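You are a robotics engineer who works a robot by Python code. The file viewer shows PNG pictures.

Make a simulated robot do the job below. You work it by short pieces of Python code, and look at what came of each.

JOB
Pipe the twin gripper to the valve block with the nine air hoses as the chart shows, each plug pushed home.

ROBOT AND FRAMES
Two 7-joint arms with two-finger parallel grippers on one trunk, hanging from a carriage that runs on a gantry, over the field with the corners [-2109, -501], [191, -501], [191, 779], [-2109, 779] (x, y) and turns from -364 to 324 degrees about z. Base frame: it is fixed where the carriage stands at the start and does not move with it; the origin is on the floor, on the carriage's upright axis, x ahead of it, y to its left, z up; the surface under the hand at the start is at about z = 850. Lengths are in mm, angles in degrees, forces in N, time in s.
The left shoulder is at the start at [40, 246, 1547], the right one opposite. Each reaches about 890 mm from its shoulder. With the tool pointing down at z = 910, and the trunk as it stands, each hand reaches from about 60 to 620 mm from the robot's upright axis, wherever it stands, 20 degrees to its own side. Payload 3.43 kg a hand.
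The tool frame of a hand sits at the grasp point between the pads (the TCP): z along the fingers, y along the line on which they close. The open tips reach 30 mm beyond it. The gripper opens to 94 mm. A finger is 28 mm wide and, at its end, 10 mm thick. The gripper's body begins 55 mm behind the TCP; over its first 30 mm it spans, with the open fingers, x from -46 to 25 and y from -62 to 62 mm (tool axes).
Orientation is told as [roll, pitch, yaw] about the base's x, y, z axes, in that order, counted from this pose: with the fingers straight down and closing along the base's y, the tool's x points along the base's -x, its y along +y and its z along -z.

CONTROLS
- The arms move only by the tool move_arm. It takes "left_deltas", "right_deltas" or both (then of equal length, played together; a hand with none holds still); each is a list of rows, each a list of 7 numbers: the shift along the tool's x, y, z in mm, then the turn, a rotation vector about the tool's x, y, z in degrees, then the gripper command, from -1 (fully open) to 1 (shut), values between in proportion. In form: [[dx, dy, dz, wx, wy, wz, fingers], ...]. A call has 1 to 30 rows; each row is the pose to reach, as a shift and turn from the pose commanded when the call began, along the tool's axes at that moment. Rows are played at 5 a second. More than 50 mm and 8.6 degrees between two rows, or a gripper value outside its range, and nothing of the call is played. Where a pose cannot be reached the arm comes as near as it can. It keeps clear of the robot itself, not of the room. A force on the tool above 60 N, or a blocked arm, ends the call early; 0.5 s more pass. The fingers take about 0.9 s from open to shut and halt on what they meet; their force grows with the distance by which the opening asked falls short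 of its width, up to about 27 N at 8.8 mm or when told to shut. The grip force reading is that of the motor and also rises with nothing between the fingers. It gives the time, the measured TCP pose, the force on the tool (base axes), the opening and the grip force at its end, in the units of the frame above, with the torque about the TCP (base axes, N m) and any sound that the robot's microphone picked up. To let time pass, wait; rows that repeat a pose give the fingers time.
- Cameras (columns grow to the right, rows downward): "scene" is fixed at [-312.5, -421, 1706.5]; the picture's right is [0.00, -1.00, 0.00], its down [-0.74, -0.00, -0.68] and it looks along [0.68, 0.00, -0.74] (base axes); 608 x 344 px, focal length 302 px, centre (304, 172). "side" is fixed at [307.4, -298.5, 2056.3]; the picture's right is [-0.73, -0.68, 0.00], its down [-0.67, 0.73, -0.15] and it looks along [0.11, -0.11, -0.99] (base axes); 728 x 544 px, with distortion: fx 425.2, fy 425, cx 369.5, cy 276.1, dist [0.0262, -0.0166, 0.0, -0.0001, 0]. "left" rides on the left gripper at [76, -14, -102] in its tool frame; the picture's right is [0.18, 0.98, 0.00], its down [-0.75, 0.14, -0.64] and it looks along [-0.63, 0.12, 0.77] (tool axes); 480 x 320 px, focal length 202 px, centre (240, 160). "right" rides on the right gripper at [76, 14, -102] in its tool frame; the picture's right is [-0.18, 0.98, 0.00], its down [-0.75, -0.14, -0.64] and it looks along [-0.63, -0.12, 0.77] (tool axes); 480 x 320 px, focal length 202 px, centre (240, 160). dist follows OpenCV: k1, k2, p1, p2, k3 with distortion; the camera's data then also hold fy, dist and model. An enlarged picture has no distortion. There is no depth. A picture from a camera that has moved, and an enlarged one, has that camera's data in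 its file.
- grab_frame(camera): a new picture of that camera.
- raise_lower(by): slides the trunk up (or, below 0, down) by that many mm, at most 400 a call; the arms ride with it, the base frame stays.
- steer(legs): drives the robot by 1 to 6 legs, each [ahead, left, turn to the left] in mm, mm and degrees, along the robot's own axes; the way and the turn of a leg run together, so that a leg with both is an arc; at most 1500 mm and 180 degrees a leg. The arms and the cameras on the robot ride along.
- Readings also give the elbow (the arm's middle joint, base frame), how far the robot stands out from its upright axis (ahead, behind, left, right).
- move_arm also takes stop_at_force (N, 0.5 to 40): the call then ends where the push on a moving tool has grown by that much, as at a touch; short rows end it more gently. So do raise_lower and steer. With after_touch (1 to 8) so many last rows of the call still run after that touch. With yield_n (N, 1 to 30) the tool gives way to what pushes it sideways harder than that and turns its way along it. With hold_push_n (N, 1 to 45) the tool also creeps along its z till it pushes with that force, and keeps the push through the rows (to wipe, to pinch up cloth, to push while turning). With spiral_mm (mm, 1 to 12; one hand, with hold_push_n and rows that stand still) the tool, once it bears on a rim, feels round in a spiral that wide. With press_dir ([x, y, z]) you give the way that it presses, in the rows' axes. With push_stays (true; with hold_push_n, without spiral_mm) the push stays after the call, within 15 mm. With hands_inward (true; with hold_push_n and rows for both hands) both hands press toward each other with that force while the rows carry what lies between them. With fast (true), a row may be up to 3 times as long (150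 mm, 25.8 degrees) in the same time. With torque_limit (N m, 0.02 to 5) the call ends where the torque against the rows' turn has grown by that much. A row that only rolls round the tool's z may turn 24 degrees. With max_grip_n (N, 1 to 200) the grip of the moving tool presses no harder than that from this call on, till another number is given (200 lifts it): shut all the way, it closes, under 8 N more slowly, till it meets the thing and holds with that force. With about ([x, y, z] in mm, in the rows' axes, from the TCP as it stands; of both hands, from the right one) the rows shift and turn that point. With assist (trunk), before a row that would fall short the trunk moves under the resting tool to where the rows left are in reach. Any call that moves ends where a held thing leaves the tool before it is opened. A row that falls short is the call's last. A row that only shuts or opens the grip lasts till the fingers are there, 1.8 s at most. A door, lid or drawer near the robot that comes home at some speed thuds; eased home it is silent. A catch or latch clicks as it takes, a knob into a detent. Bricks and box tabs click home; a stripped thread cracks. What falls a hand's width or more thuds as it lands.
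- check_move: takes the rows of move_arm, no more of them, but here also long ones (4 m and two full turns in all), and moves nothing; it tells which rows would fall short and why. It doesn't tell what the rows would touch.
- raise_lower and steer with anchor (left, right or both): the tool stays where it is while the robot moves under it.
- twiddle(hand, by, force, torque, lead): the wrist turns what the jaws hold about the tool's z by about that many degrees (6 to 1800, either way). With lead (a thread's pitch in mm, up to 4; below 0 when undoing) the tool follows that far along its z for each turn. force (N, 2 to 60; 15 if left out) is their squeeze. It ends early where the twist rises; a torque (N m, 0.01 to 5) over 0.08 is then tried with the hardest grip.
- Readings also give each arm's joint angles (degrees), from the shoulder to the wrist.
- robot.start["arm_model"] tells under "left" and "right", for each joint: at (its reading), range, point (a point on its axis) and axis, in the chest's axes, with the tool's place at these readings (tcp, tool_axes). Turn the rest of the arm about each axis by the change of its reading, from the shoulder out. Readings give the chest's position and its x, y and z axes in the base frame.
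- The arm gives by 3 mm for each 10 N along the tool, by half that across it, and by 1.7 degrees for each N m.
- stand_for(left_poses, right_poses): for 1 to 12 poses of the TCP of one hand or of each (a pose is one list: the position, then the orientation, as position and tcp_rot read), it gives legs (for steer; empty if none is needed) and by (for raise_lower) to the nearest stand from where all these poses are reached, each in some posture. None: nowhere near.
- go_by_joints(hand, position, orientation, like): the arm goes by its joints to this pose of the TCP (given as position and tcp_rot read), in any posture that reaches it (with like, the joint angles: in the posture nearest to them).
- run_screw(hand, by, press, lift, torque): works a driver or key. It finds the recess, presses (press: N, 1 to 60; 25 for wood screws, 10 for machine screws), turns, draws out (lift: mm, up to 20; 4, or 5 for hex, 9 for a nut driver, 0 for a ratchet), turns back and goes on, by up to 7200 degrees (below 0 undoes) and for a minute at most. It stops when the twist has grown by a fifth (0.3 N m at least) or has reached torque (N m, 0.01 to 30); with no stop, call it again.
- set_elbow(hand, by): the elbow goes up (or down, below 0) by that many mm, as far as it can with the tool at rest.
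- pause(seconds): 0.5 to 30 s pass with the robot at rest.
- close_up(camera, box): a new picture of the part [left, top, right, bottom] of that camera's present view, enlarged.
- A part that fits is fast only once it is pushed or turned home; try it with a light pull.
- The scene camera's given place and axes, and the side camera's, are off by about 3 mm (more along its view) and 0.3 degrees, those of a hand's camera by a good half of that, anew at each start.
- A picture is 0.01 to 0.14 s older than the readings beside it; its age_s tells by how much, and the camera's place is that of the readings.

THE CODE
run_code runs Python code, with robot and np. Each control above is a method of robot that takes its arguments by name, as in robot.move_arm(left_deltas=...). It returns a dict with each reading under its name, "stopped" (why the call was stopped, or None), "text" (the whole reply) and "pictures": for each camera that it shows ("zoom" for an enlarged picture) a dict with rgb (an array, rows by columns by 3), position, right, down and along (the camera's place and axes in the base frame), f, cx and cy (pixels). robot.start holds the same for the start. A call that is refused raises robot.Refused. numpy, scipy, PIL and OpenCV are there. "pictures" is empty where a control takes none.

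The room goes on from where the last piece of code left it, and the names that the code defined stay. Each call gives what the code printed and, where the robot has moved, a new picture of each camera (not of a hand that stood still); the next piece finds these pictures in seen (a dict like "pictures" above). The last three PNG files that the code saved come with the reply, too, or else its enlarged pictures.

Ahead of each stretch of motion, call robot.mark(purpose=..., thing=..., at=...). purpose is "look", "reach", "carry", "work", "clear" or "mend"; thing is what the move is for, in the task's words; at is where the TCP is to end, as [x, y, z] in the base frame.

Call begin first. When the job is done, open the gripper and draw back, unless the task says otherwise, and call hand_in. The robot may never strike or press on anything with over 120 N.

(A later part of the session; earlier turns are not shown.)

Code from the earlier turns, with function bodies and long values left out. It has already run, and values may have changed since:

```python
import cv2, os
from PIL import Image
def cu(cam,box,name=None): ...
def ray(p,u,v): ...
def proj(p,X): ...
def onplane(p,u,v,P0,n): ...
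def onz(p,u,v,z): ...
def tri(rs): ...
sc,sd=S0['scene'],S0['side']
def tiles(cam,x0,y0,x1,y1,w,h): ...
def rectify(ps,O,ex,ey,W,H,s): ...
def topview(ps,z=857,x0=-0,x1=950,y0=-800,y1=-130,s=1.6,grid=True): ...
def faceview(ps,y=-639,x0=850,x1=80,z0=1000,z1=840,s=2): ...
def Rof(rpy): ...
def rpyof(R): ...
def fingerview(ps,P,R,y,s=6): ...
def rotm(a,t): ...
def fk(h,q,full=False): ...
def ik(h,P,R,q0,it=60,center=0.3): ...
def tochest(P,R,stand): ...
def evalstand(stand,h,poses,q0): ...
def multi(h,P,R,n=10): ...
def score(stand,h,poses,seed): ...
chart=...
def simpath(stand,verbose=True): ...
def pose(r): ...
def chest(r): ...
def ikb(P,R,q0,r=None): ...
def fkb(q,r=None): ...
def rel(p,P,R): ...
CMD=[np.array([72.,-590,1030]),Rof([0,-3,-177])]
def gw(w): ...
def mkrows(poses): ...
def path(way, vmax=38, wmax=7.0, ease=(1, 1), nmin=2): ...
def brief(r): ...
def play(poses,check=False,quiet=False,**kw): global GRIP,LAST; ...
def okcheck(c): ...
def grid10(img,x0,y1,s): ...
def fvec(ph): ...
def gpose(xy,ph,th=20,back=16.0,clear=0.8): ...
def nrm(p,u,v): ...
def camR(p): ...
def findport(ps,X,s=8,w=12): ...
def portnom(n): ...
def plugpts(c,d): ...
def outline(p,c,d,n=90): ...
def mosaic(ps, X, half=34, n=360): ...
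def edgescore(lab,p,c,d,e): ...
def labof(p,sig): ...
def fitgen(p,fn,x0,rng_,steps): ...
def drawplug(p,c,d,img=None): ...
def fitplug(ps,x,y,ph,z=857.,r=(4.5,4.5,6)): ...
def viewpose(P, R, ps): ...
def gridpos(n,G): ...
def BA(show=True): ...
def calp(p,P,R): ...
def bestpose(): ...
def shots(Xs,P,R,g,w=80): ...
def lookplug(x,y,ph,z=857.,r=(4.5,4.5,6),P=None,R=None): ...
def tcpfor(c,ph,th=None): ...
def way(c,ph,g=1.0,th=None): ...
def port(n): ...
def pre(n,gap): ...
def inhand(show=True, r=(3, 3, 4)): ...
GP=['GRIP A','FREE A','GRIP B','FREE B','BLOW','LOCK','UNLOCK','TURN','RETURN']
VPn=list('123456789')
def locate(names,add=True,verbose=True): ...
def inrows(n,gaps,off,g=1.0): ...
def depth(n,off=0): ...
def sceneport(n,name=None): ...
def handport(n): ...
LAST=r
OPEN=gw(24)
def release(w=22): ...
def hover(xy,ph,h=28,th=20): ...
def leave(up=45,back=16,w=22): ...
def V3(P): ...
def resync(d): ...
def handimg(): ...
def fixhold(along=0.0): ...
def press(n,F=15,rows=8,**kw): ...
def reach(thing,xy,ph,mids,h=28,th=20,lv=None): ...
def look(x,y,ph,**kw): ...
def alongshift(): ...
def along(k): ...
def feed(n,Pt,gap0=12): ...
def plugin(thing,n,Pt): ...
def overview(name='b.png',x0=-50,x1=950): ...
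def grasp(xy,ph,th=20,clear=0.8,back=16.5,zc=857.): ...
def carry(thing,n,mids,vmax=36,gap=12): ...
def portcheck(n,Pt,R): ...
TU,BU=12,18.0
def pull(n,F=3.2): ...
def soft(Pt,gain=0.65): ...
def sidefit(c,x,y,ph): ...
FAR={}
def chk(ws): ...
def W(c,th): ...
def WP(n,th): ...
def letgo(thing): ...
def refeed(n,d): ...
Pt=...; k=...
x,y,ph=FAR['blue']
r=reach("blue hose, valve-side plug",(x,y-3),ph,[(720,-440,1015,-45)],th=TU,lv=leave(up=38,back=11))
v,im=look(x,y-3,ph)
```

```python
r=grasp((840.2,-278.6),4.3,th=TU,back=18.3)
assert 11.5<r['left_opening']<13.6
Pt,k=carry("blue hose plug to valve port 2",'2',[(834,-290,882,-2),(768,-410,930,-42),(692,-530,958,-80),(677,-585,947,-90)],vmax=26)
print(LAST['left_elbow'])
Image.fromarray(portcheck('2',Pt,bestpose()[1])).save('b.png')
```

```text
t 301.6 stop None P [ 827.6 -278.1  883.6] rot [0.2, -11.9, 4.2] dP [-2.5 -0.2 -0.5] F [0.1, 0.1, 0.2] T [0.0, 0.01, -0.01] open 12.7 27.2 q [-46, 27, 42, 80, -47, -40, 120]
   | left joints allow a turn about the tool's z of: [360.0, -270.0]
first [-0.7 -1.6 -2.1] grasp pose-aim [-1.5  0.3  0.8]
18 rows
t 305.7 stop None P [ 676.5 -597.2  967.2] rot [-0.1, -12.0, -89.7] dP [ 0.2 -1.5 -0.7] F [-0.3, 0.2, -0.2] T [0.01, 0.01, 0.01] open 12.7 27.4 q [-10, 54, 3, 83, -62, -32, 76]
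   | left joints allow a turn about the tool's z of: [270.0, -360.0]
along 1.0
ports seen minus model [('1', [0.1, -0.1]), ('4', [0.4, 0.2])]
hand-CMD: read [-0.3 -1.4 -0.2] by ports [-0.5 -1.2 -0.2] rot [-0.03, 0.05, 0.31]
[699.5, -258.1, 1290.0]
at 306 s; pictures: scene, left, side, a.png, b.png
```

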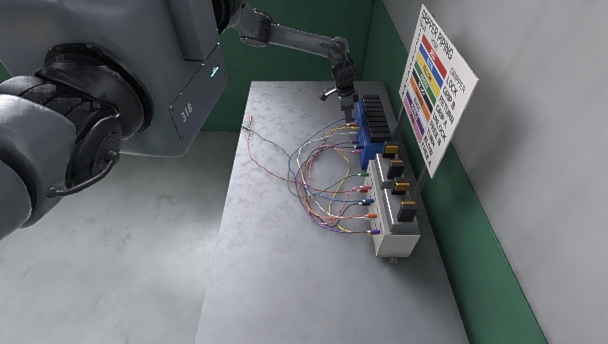

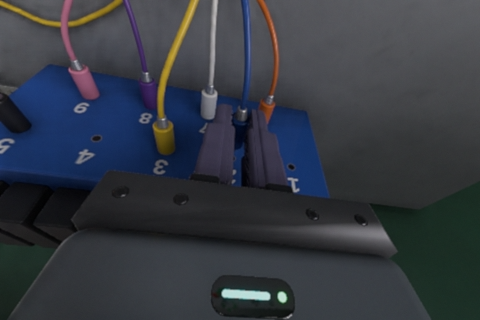

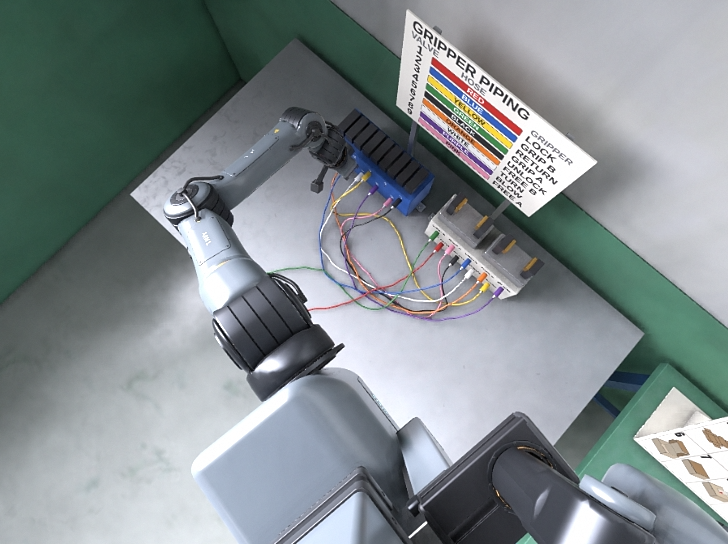

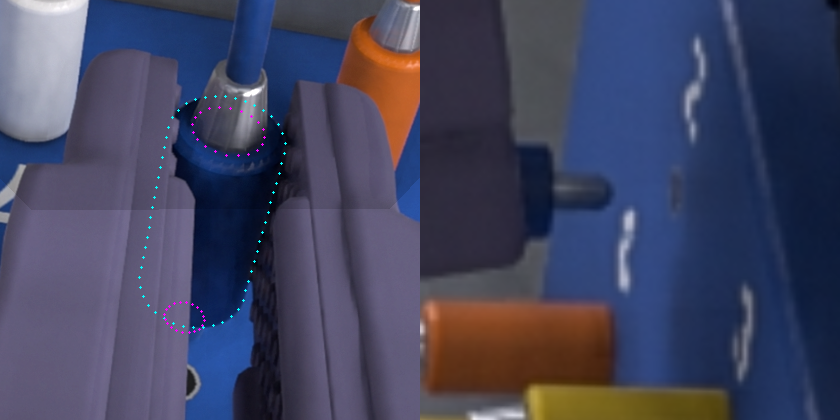

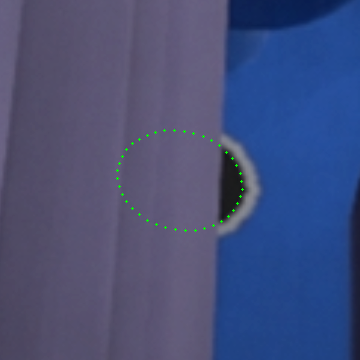

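```python
along(k-0.3)
ok=plugin("blue hose plug into valve port 2",'2',soft(Pt+[0,0,0.2],0.65))
```

```text
feed: stop None left to go [ 0.2  6.1 -0.4] F [1.3, 4.5, 0.6] []
press: left to go [-0.7 -0.5  0.5] F [2.0, 12.3, 3.1] open 12.7 ['heard: snap']
pull: F [ 3.9 -1.4 -4.2] moved [-0.3  0.3 -0.3]
pull: F [ 3.  -4.5 -5.5] moved [-0.2  0.4 -0.4]
SEATED
at 312 s; pictures: scene, left, side, a.png
```

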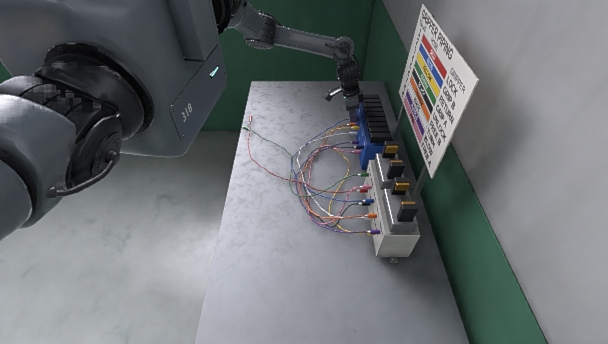

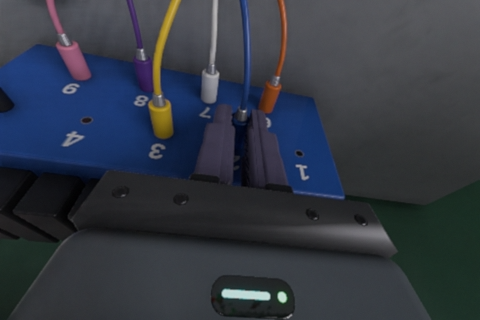

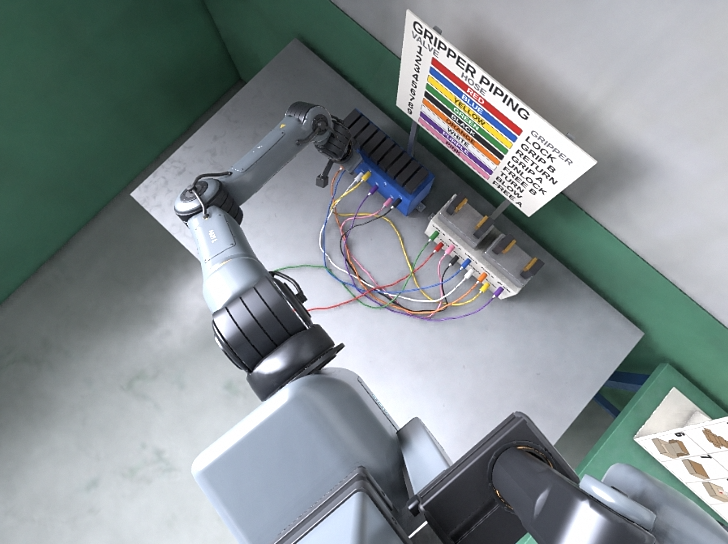

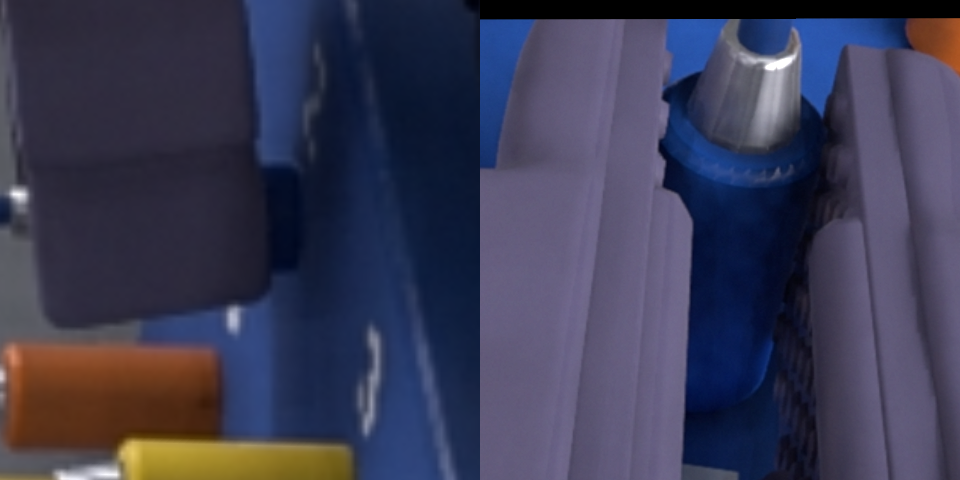

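```python
KY=1.7
x,y,ph=FAR['red']
letgo("blue hose plug in valve port 2")
r=reach("red hose, valve-side plug",(x,y-3.2),ph,[(740,-400,1015,-45),(778,-210,965,-4)],th=TU,lv=leave(up=38,back=11))
if r is not None:
    v,im=look(x,y-3.2,ph);print(LAST['left_elbow'])
    Image.fromarray(np.hstack([im,cv2.resize(sceneport('2'),(360,360))])).save('a.png');T=overview('b.png',x0=100,x1=950)
```

```text
18 rows
t 317.2 stop None P [ 781.6 -176.2  912.1] rot [0.0, -12.0, 2.3] dP [-1.1 -0.2  1. ] F [0.0, 0.8, 1.7] T [0.02, 0.01, -0.02] open 23.6 0.1 q [-50, 4, 59, 94, -50, -45, 100]
   | left joints allow a turn about the tool's z of: [290.0, -280.0]
plug [ 792.7 -176.8    2.4] 6.91 pose-CMD [-0.9  0.1  1. ]
[511.3, 14.4, 1258.0]
at 317 s; pictures: scene, left, side, a.png, b.png
```

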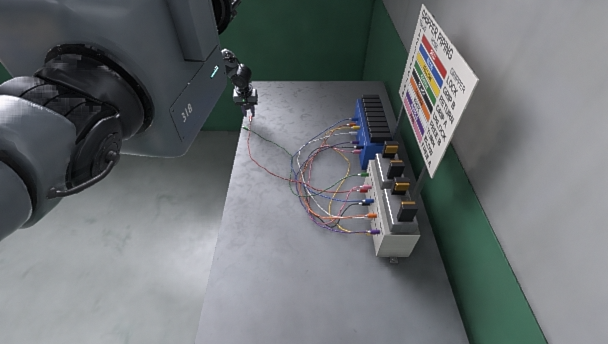

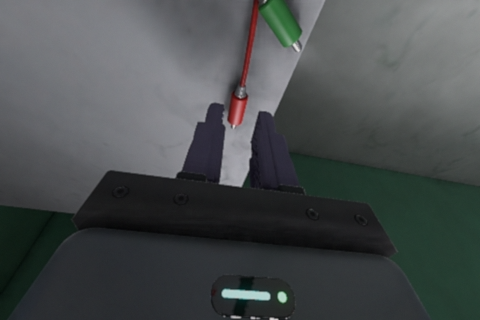

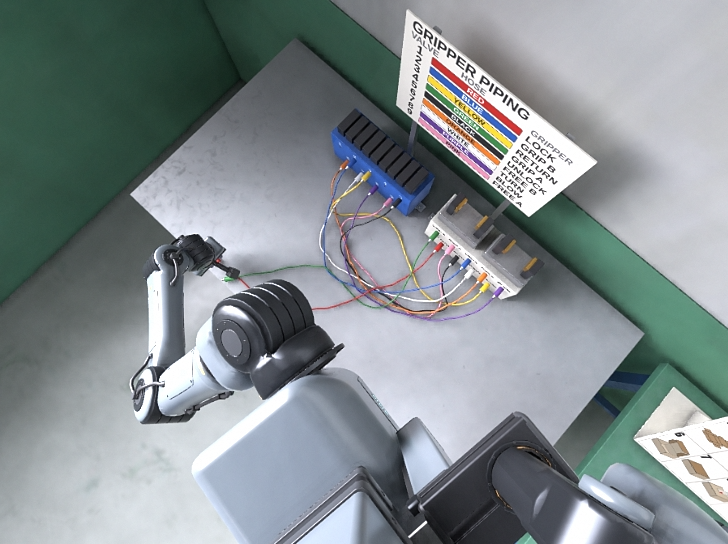

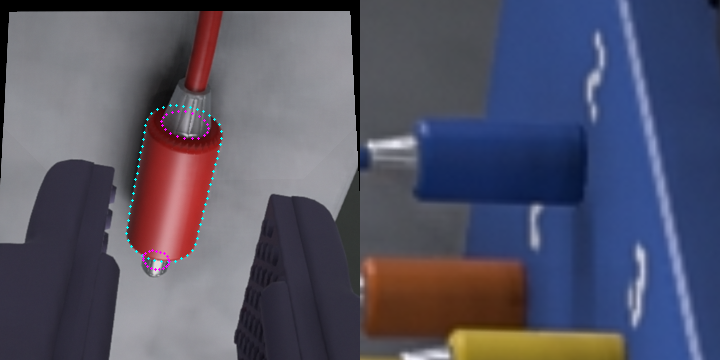

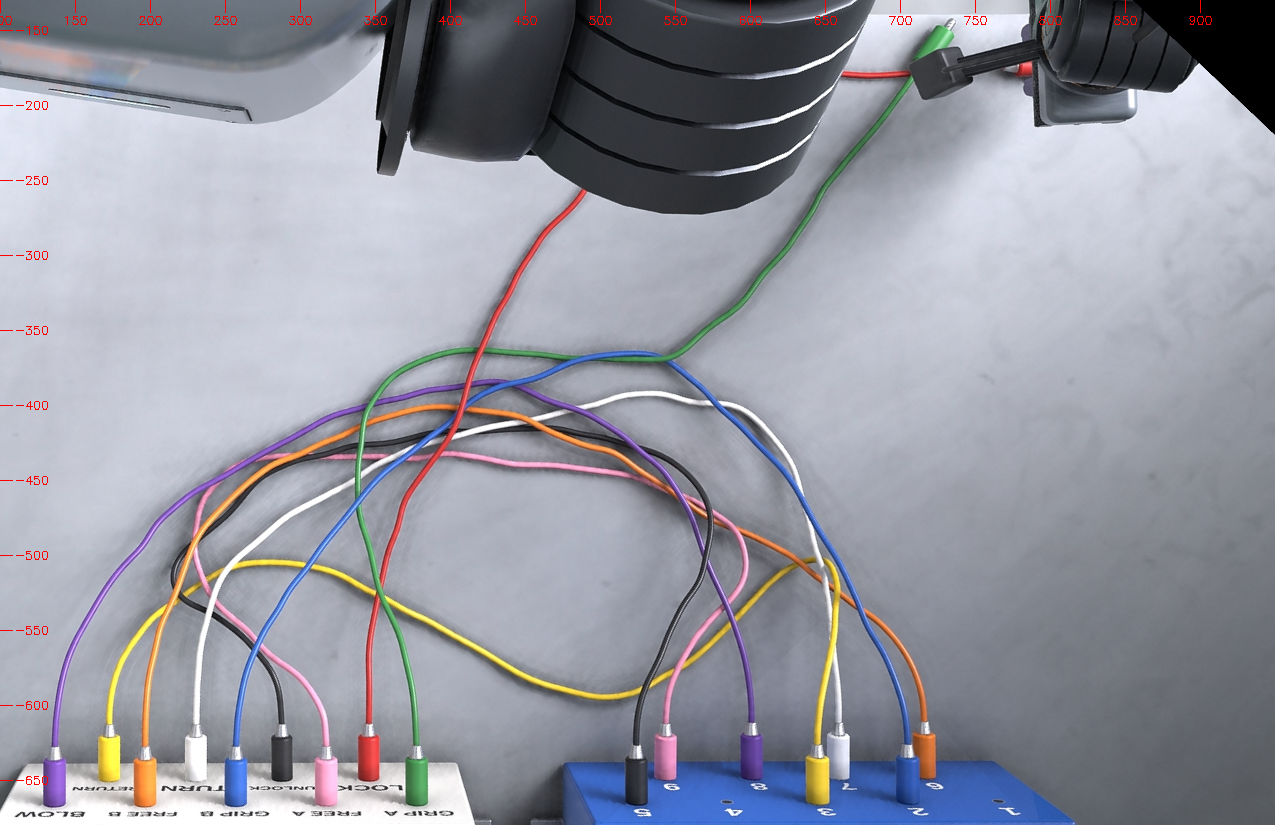

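```python
r=grasp((792.6,-176.6),2.4,th=TU,back=18.3)
assert 11.5<r['left_opening']<13.6
Pt,k=carry("red hose plug to valve port 1",'1',[(791,-195,864,-6),(788,-330,868,-42),(755,-480,925,-75),(733,-578,946,-89)],vmax=26)
print(LAST['left_elbow'])
Image.fromarray(portcheck('1',Pt,bestpose()[1])).save('b.png')
```

```text
t 320.1 stop None P [ 783.6 -174.5  882.8] rot [0.0, -12.1, 2.3] dP [ 0.5  1.4 -0.4] F [0.3, 0.1, 0.2] T [-0.02, 0.01, 0.01] open 12.8 27.2 q [-48, 5, 56, 89, -44, -44, 96]
   | left joints allow a turn about the tool's z of: [290.0, -270.0]
first [-1.3 -1.1 -0.3] grasp pose-aim [1.5 2.  0.2]
20 rows
t 324.6 stop None P [ 731.6 -595.9  967.4] rot [-0.2, -11.7, -90.0] dP [-0.7 -0.2 -0.5] F [-0.6, 0.3, -0.1] T [0.0, 0.0, -0.01] open 12.7 26.9 q [-8, 47, 17, 73, -67, -36, 60]
   | left joints allow a turn about the tool's z of: [260.0, -360.0]
along -1.5
ports seen minus model [('4', [-0.3, -0.2])]
hand-CMD: read [-1.4 -0.2 -0.5] by ports [-1.3 -0.4 -0.4] rot [0.3, 0.21, -0.06]
[676.3, -256.9, 1263.4]
at 325 s; pictures: scene, left, side, a.png, b.png
```

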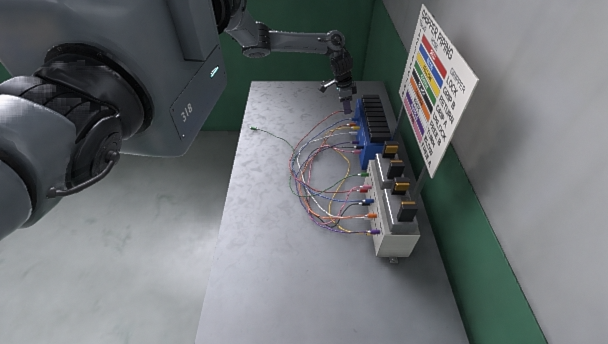

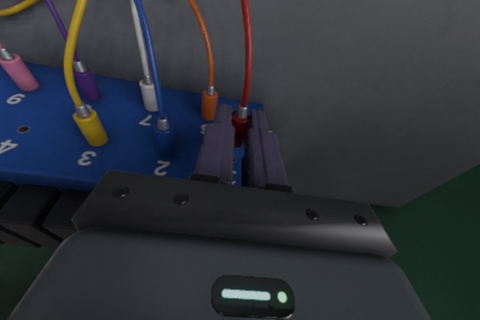

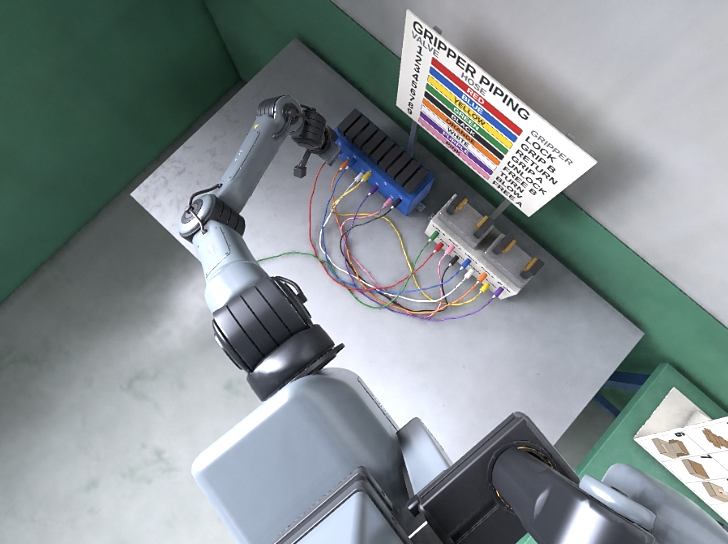

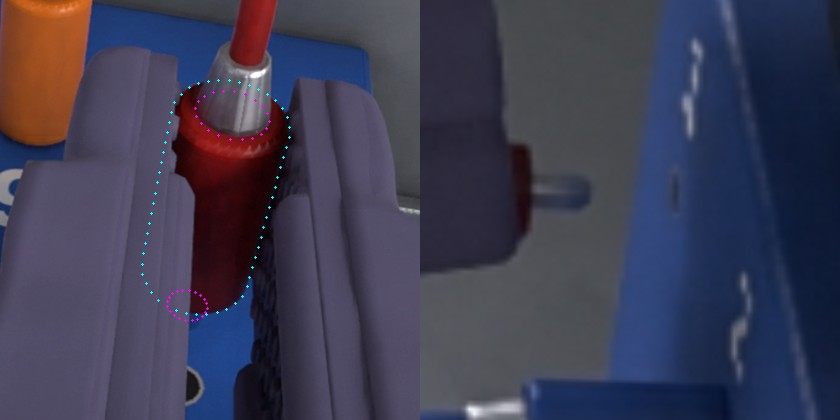

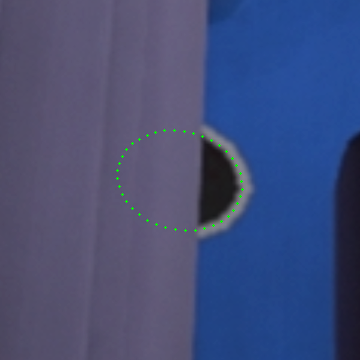

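```python
along(k)
ok=plugin("red hose plug into valve port 1",'1',soft(Pt+[0.3,0,0.0],0.65))
t=cu('scene',[205,100,309,159]);Image.fromarray(topview([t],x0=600,x1=800,y0=-300,y1=-130,s=3)).save('b.png')
```

```text
feed: stop None left to go [ 0.1  5.8 -0.3] F [0.7, 4.6, -2.9] []
press: left to go [ 0.8 -1.1 -0.2] F [-1.4, 11.5, 2.1] open 12.7 ['heard: snap']
pull: F [ 0.8 -2.8 -4.9] moved [-0.1  0.5 -0.5]
SEATED
at 330 s; pictures: scene, left, side, a.png, b.png
```

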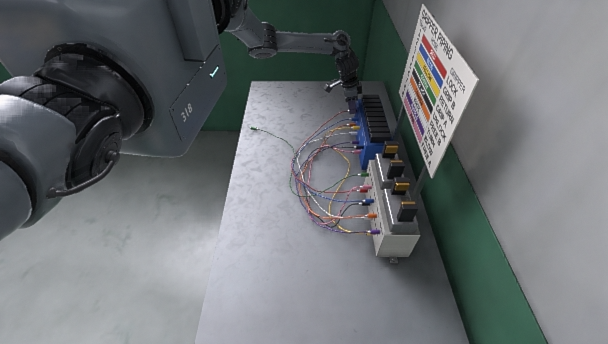

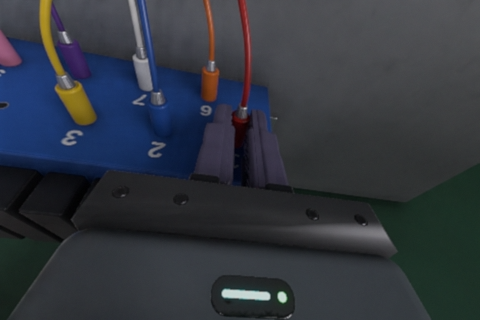

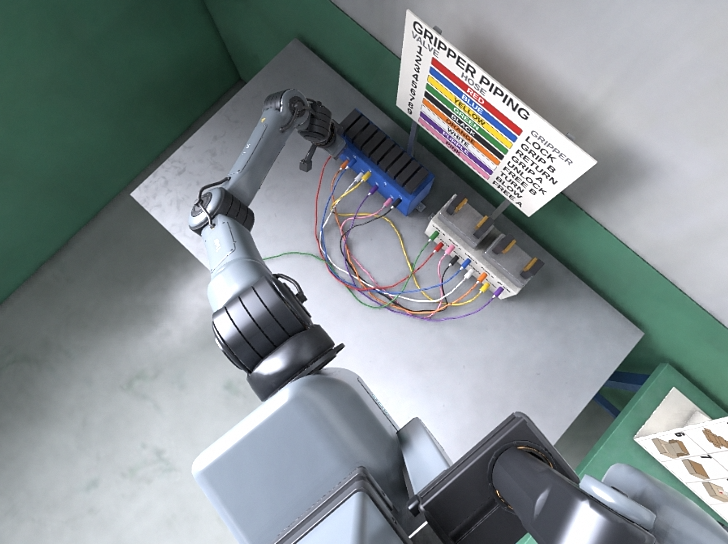

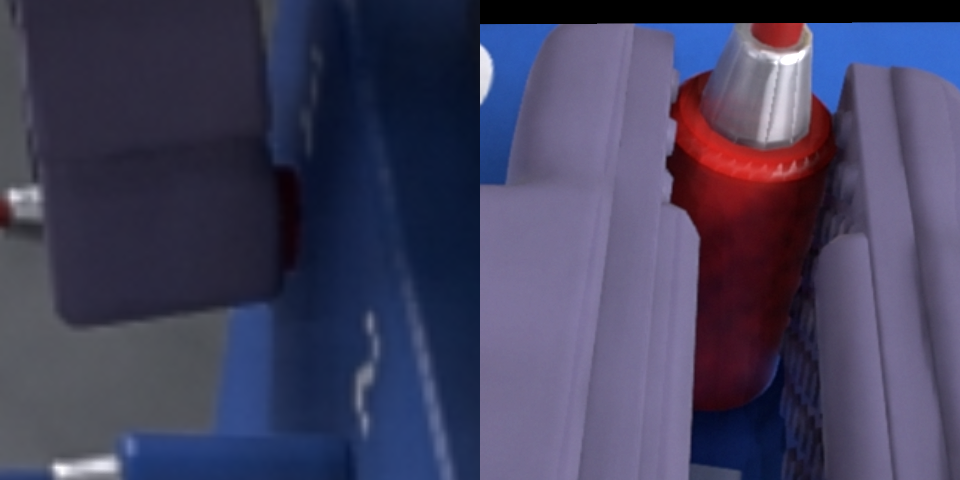

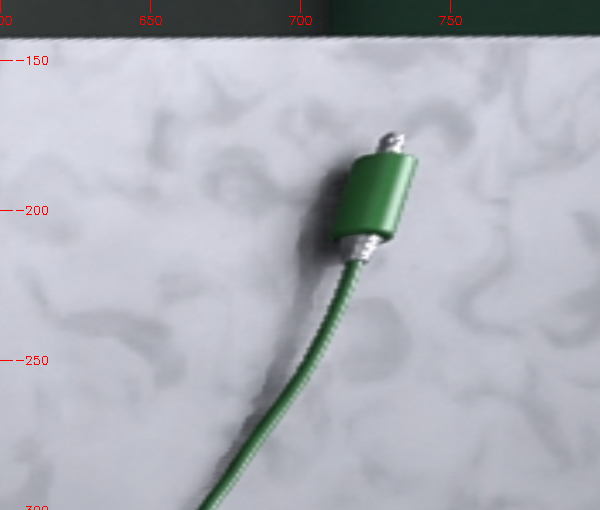

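```python
v,s_,im=fitplug([t],724,-196,75,r=(6,6,12));print(v,s_);Image.fromarray(im).save('a.png')
gx,gy,gph=v[0]-1,v[1]-1,v[2]
def trial(th,mids):
    ps=path([leave(up=38,back=11)]+[(m[:3],(0,-th,m[3]),OPEN) for m in mids]+[hover((gx,gy),gph,28,th)],wmax=7.8)
    P,R=gpose((gx,gy),gph,th,18);ps=ps+[(P,R,OPEN)]
    print(th,len(ps),robot.check_move(left_deltas=mkrows(ps[-30:]))['text'])
for th in (12,8):
    trial(th,[(760,-420,1010,-20),(735,-250,965,58)])
for th in (12,8):
    P,R=gpose((gx,gy),gph,th,18);c,A=chest(LAST)
    print([(q.round(0).astype(int).tolist(),round(m)) for q,m in multi('left',A.T@(P-c),A.T@R,16)])
```

```text
[ 719.3 -196.7   73. ] 4.157844543457031
12 26 left hand would fall short: row 17, 18, 19, 20, 21, 22, 23, 24, 25 (row 17: joint 5, 7 at its end (1 is at the shoulder); short by 16.0 mm and 8.0 degrees; another posture of the arm reaches the last pose; with assist the robot looks for a place from which the rows are in reach)
8 26 left hand would fall short: row 17, 18, 19, 20, 21, 22, 23, 24, 25 (row 17: joint 5, 7 at its end (1 is at the shoulder); short by 15.0 mm and 7.0 degrees; another posture of the arm reaches the last pose; with assist the robot looks for a place from which the rows are in reach)
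[([-8, 84, -82, 98, -13, -15, -96], 46), ([26, -2, 113, 92, 63, -53, -4], 21), ([153, 97, 119, 98, -14, -15, -98], 17), ([-6, -14, 78, 95, 45, -77, 49], 9)]
[([-11, 84, -83, 98, -5, -14, -98], 46), ([24, -2, 113, 91, 64, -58, -6], 20), ([3, -13, 89, 94, 48, -76, 35], 10)]
at 330 s; pictures: scene, side, a.png
```

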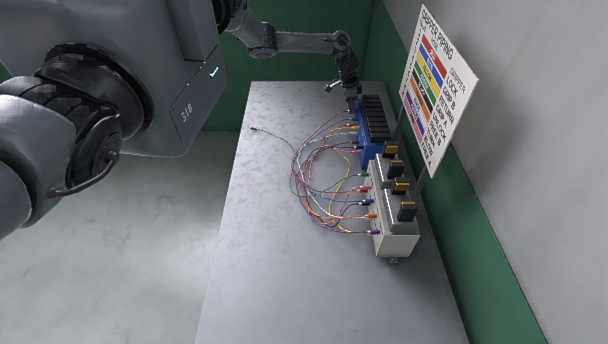

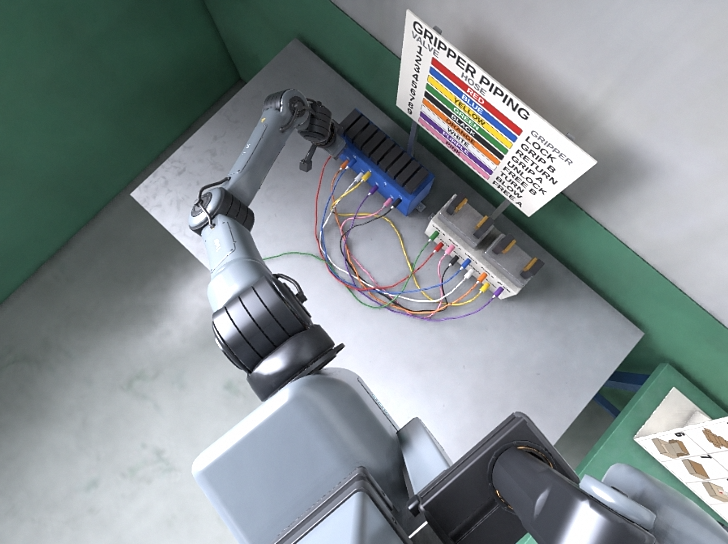

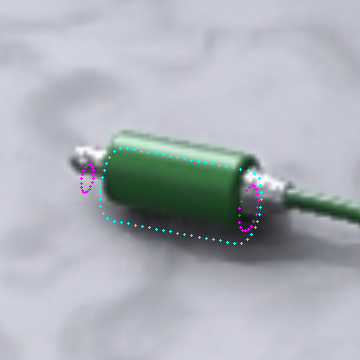

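```python
gx,gy,gph=722,-198,73
def trial(th,mids,back=True):
    ws=[leave(up=38,back=11)]+[(m[:3],(0,-th,m[3]),OPEN) for m in mids]+[hover((gx,gy),gph,28,th)]
    ps=[(np.array(P,float),Rof(e),g) for P,e,g in ws]
    P,R=gpose((gx,gy),gph,th,18);ps=ps+[(P,R,OPEN)]
    if back: ps+=[(np.array(w[:3],float),Rof([0,-th,w[3]]),1) for w in [(730,-215,930,65),(720,-320,980,0),(620,-480,1000,-60),(564,-590,975,-90),(564,-612,968,-90)]]
    print(th,mids,robot.check_move(left_deltas=mkrows(ps))['text'][:230])
for th in (12,18):
    trial(th,[(770,-400,1010,-60),(780,-200,980,-10),(740,-195,950,35)])
    trial(th,[(770,-400,1010,-80),(780,-170,980,-30),(760,-170,950,30)])
    trial(th,[(800,-400,1010,-80),(850,-120,980,-30),(800,-130,950,40)])
print(robot.stand_for(left_poses=[[*gpose((gx,gy),gph,12)[0],0,-12,gph],[564,-612,968,0,-12,-90]])['text'])
```

```text
12 [(770, -400, 1010, -60), (780, -200, 980, -10), (740, -195, 950, 35)] every row is in reach
12 [(770, -400, 1010, -80), (780, -170, 980, -30), (760, -170, 950, 30)] every row is in reach
12 [(800, -400, 1010, -80), (850, -120, 980, -30), (800, -130, 950, 40)] every row is in reach
18 [(770, -400, 1010, -60), (780, -200, 980, -10), (740, -195, 950, 35)] every row is in reach
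18 [(770, -400, 1010, -80), (780, -170, 980, -30), (760, -170, 950, 30)] every row is in reach
18 [(800, -400, 1010, -80), (850, -120, 980, -30), (800, -130, 950, 40)] every row is in reach
legs: []
by: 0.0
at 330 s; pictures: scene, side
```

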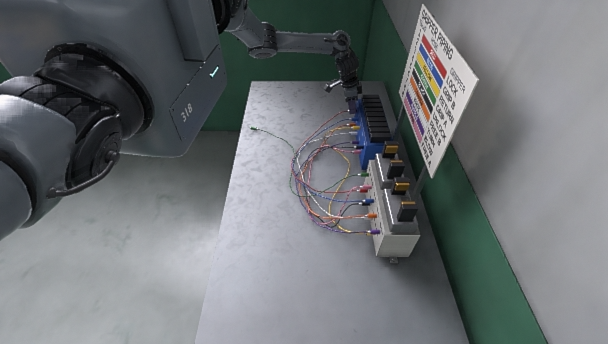

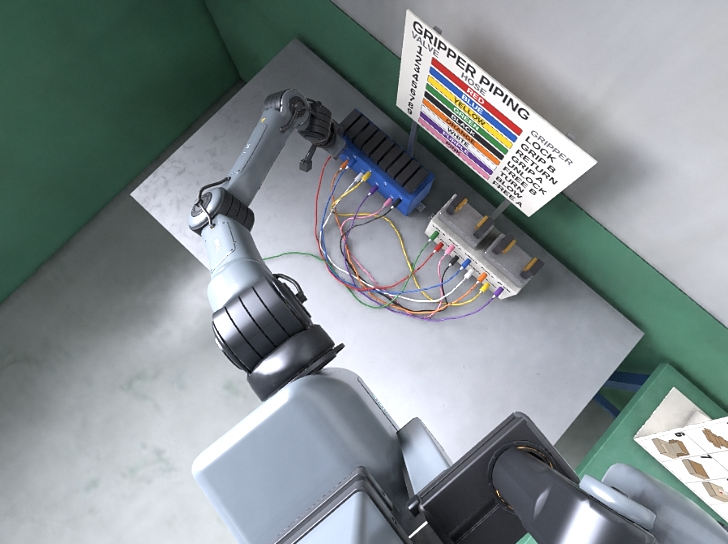

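```python
letgo("red hose plug in valve port 1")
robot.mark(purpose="reach",thing="green hose, valve-side plug",at=V3(gpose((gx,gy),gph,12)[0]))
ps=path([leave(up=38,back=11)]+[(m[:3],(0,-12,m[3]),OPEN) for m in [(765,-400,1005,-60),(765,-215,980,-10),(735,-203,950,35)]]+[hover((gx,gy),gph,30,12)],vmax=42,wmax=7.9)
print(len(ps))
r=play(ps,check=True)
if r is not None:
    v,im=look(gx,gy,gph,r=(7.5,7.5,6));print(LAST['left_elbow'])
    Image.fromarray(np.hstack([im,cv2.resize(sceneport('1'),(360,360))])).save('a.png');T=overview('b.png',x0=100,x1=950)
```

```text
25
t 336.6 stop None P [ 718.9 -205.7  912.2] rot [0.3, -12.2, 72.9] dP [-0.6  0.5 -0.9] F [0.2, 0.1, 0.8] T [0.04, 0.0, -0.02] open 23.8 0.1 q [-20, -9, 82, 98, -62, -82, 152]
   | left joints allow a turn about the tool's z of: [360.0, -40.0]
plug [ 722.  -197.8   71.8] 5.95 pose-CMD [-0.6  0.2 -0.2]
[419.4, -106.5, 1171.7]
at 337 s; pictures: scene, left, side, a.png, b.png
```

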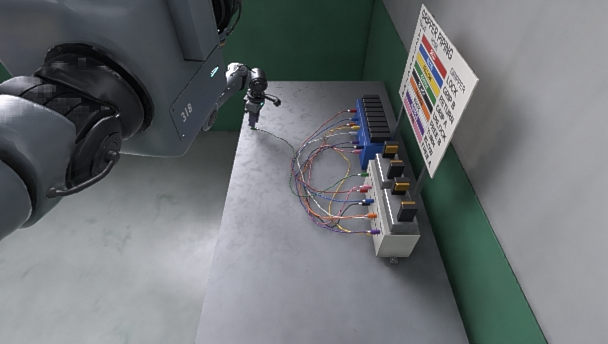

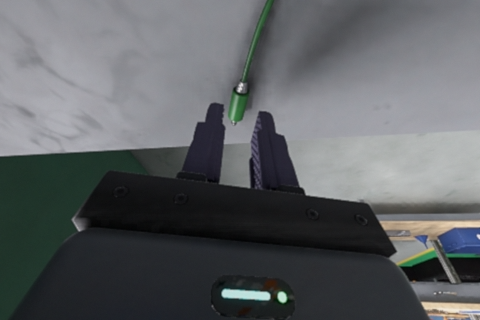

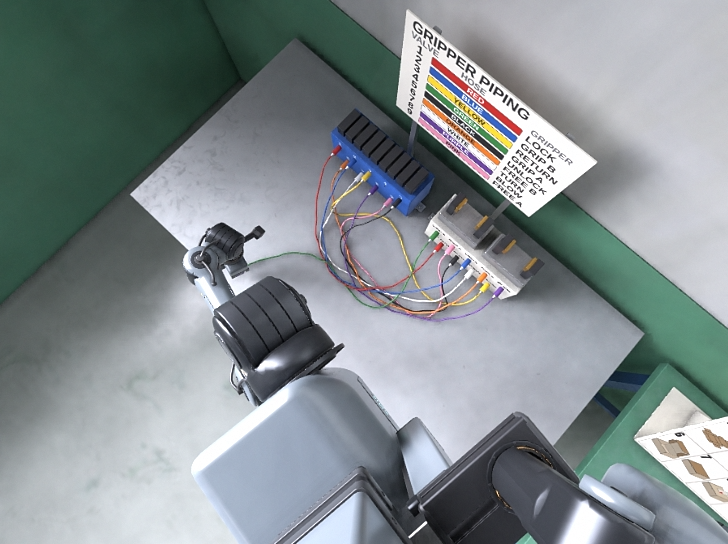

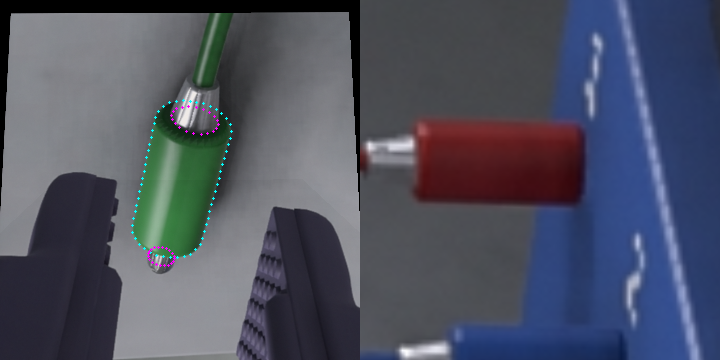

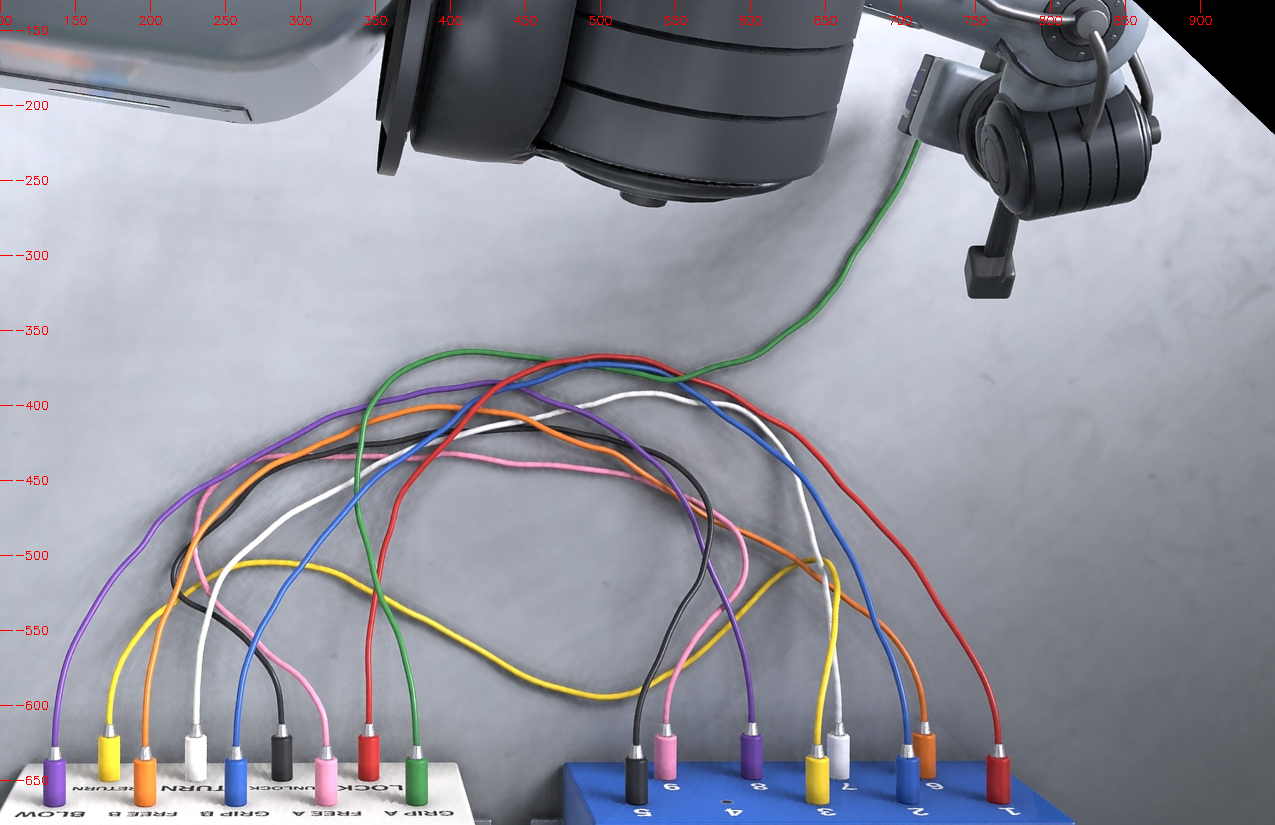

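```python
r=grasp((722.0,-197.8),72.0,th=TU,back=18.3)
assert 11.5<r['left_opening']<13.6
robot.mark(purpose="carry",thing="green hose plug to valve port 4",at=V3(tcpfor(pre('4',0),-90)))
ps=path([way(m[:3],m[3]) for m in [(726,-204,885,66),(742,-245,935,22),(712,-375,988,-28),(620,-500,998,-68),(566,-582,965,-88)]]+[way(pre('4',12),-90)],vmax=33,wmax=7.6);print(len(ps))
r=play(ps,check=True)
if r is not None:
    fixhold(0);k,im=alongshift();print('along',k)
    Pt,R=locate(VPn+GP);print(LAST['left_elbow'])
    Image.fromarray(np.hstack([im,cv2.resize(sceneport('4'),(420,420)),cv2.resize(portcheck('4',Pt,R),(420,420))])).save('a.png')
```

```text
t 340.1 stop None P [ 718.6 -208.6  882.5] rot [-0.1, -12.0, 72.2] dP [ 0.1 -0.1  0.1] F [-0.2, 0.8, -0.4] T [-0.01, 0.0, -0.02] open 12.7 27.3 q [-26, -8, 72, 94, -49, -76, 148]
   | left joints allow a turn about the tool's z of: [360.0, -50.0]
first [0.1 0.4 1.3] grasp pose-aim [-0.5 -0.2 -0.3]
25
t 345.5 stop None P [ 566.2 -598.1  967.9] rot [-0.3, -11.9, -89.7] dP [ 1.9 -2.4  0. ] F [-0.4, 0.2, -0.6] T [0.01, -0.01, 0.02] open 12.7 26.9 q [-5, 50, -8, 94, -64, -41, 91]
   | left joints allow a turn about the tool's z of: [280.0, -270.0]
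along -1.0
ports seen minus model []
hand-CMD: read [ 1.4 -1.9  0.6] by ports [ 1.4 -1.9  0.6] rot [0.05, 0.25, 0.22]
[673.7, -272.0, 1268.4]
at 345 s; pictures: scene, left, side, a.png
```

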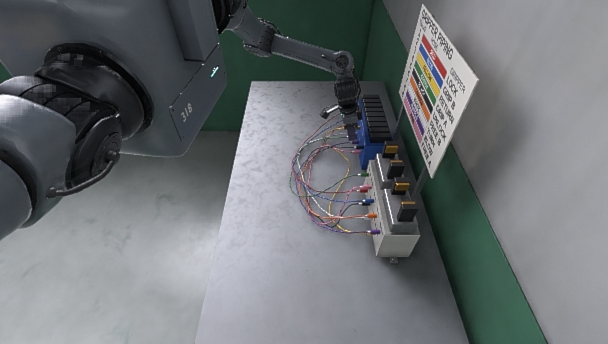

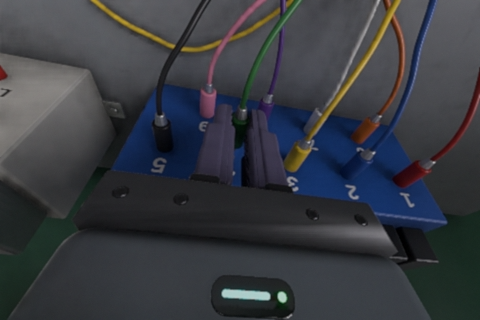

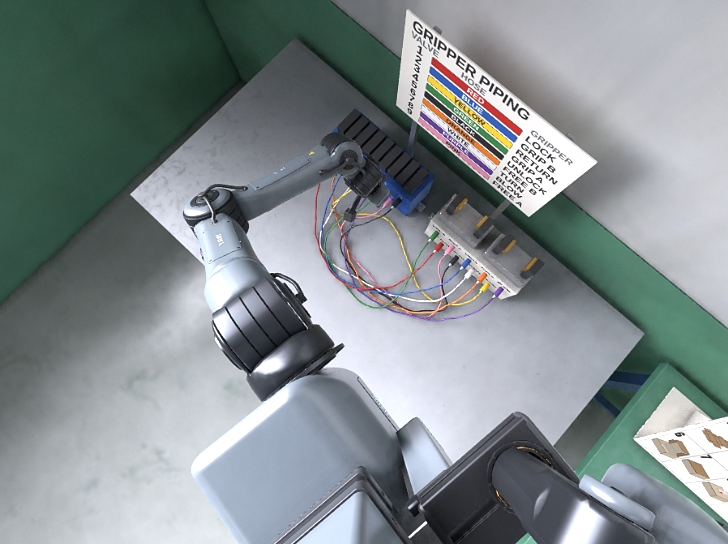

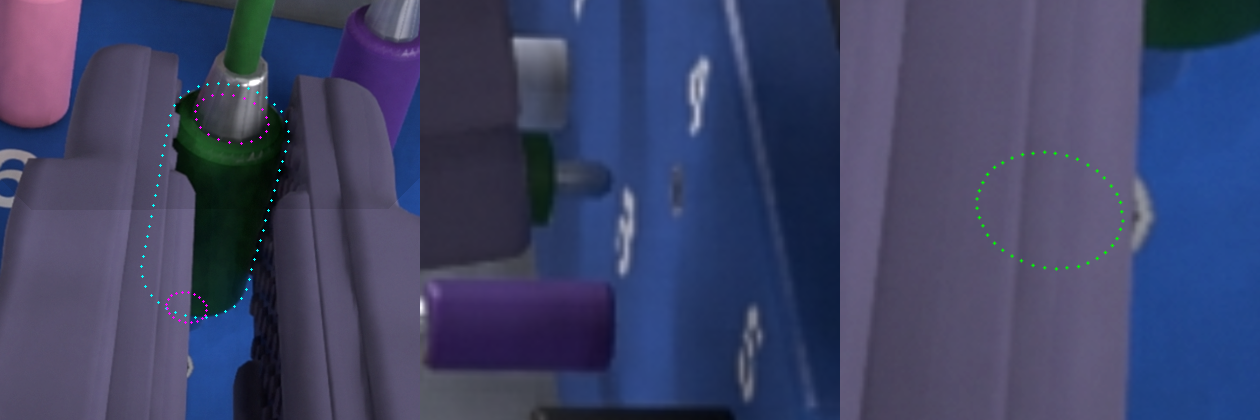

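```python
along(k+0.3)
ok=plugin("green hose plug into valve port 4",'4',soft(Pt+[-0.5,0,-0.5],0.7))
```

```text
feed: stop None left to go [-0.1  6.5  0.9] F [2.5, 5.2, 0.4] []
press: left to go [ 0.2 -0.   0.5] F [1.1, 9.7, 2.0] open 12.6 ['heard: snap']
pull: F [ 2.5 -6.3 -8.6] moved [-0.2  0.3 -0.3]
SEATED
at 351 s; pictures: scene, left, side, a.png
```

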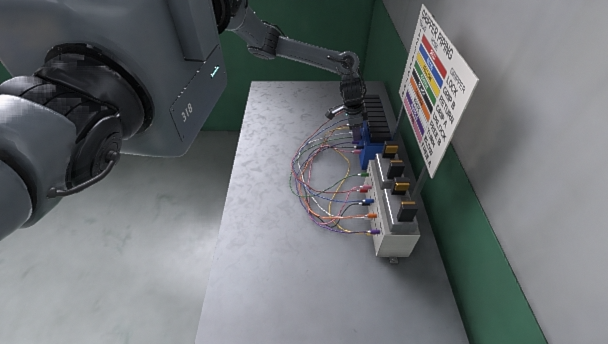

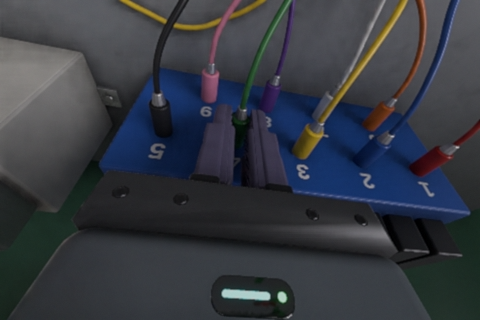

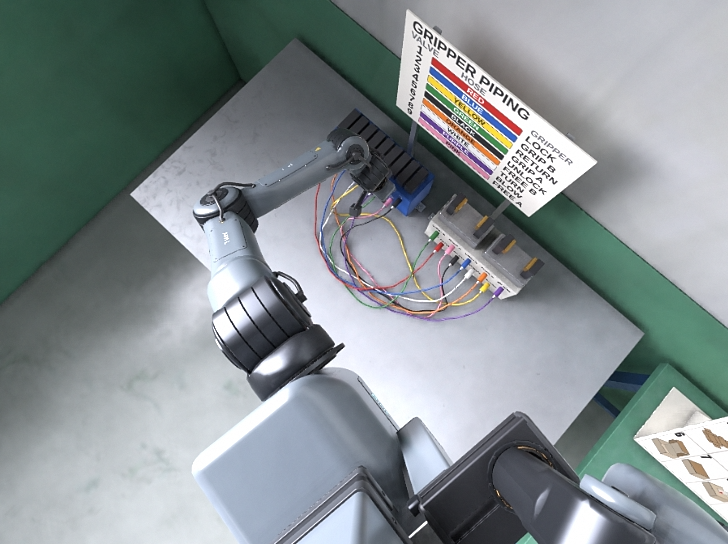

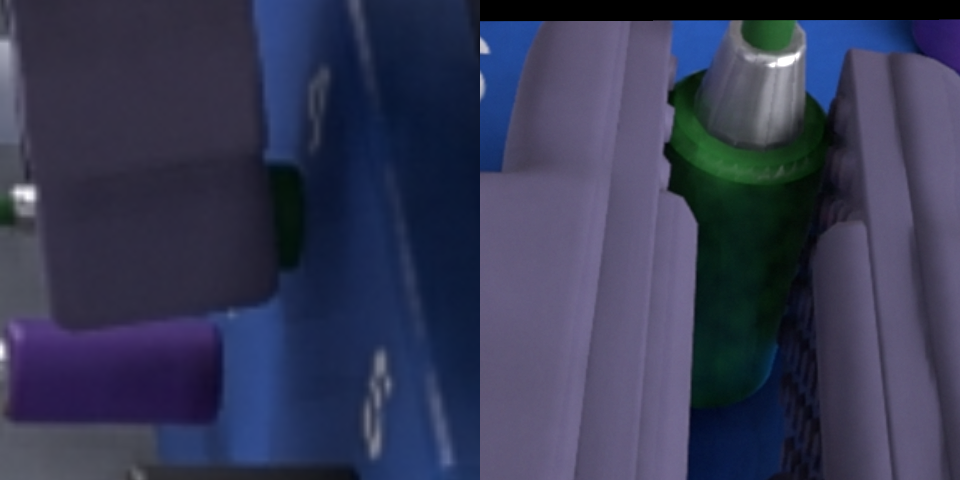

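```python
letgo("green hose plug in valve port 4")
robot.mark(purpose="clear",thing="hand away from the hoses",at=[640,-380,1090])
r=play(path([leave(up=40,back=12),((610,-500,1065),(0,-12,-90),gw(70)),((640,-380,1090),(0,-12,-90),-1)]),check=True)
r=play([(CMD[0].copy(),CMD[1].copy(),-1)],quiet=True) if LAST['left_opening']<90 else r
ims=[]
for c,(a,b) in chart.items():
    row=[]
    for n in (a,b):
        X=port(n)+[0,14,0];u,v=proj(sd,X)
        t=cu('side',[float(u-60),float(v-45),float(u+60),float(v+45)])
        im=rectify([t],port(n)+[-24,50,0],[1,0,0],[0,-1,0],168,280,3.5)
        cv2.putText(im,n,(4,16),0,0.55,(255,0,0),2);cv2.line(im,(0,175),(40,175),(0,255,0),1);row.append(im)
    ims.append(np.vstack(row))
Image.fromarray(np.hstack(ims)).save('a.png')
T=overview('b.png',x0=80,x1=850)
TSf=tiles('scene',335,95,400,250,104,60)
Image.fromarray(np.vstack([faceview(T,y=-640.8,x0=800,x1=90,z0=1000),faceview(TSf,y=-640.8,x0=800,x1=90,z0=1000)])).save('c.png')
```

```text
t 354.7 stop None P [ 639.  -382.7 1092.2] rot [0.2, -12.2, -90.3] dP [-1.  -2.7  2.2] F [0.9, 0.5, -0.1] T [0.0, 0.01, -0.01] open 93.7 0.0 q [-64, 39, 52, 133, -75, -30, 90]
   | left joints allow a turn about the tool's z of: [260.0, -80.0]
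at 355 s; pictures: scene, left, side, a.png, b.png, c.png
```

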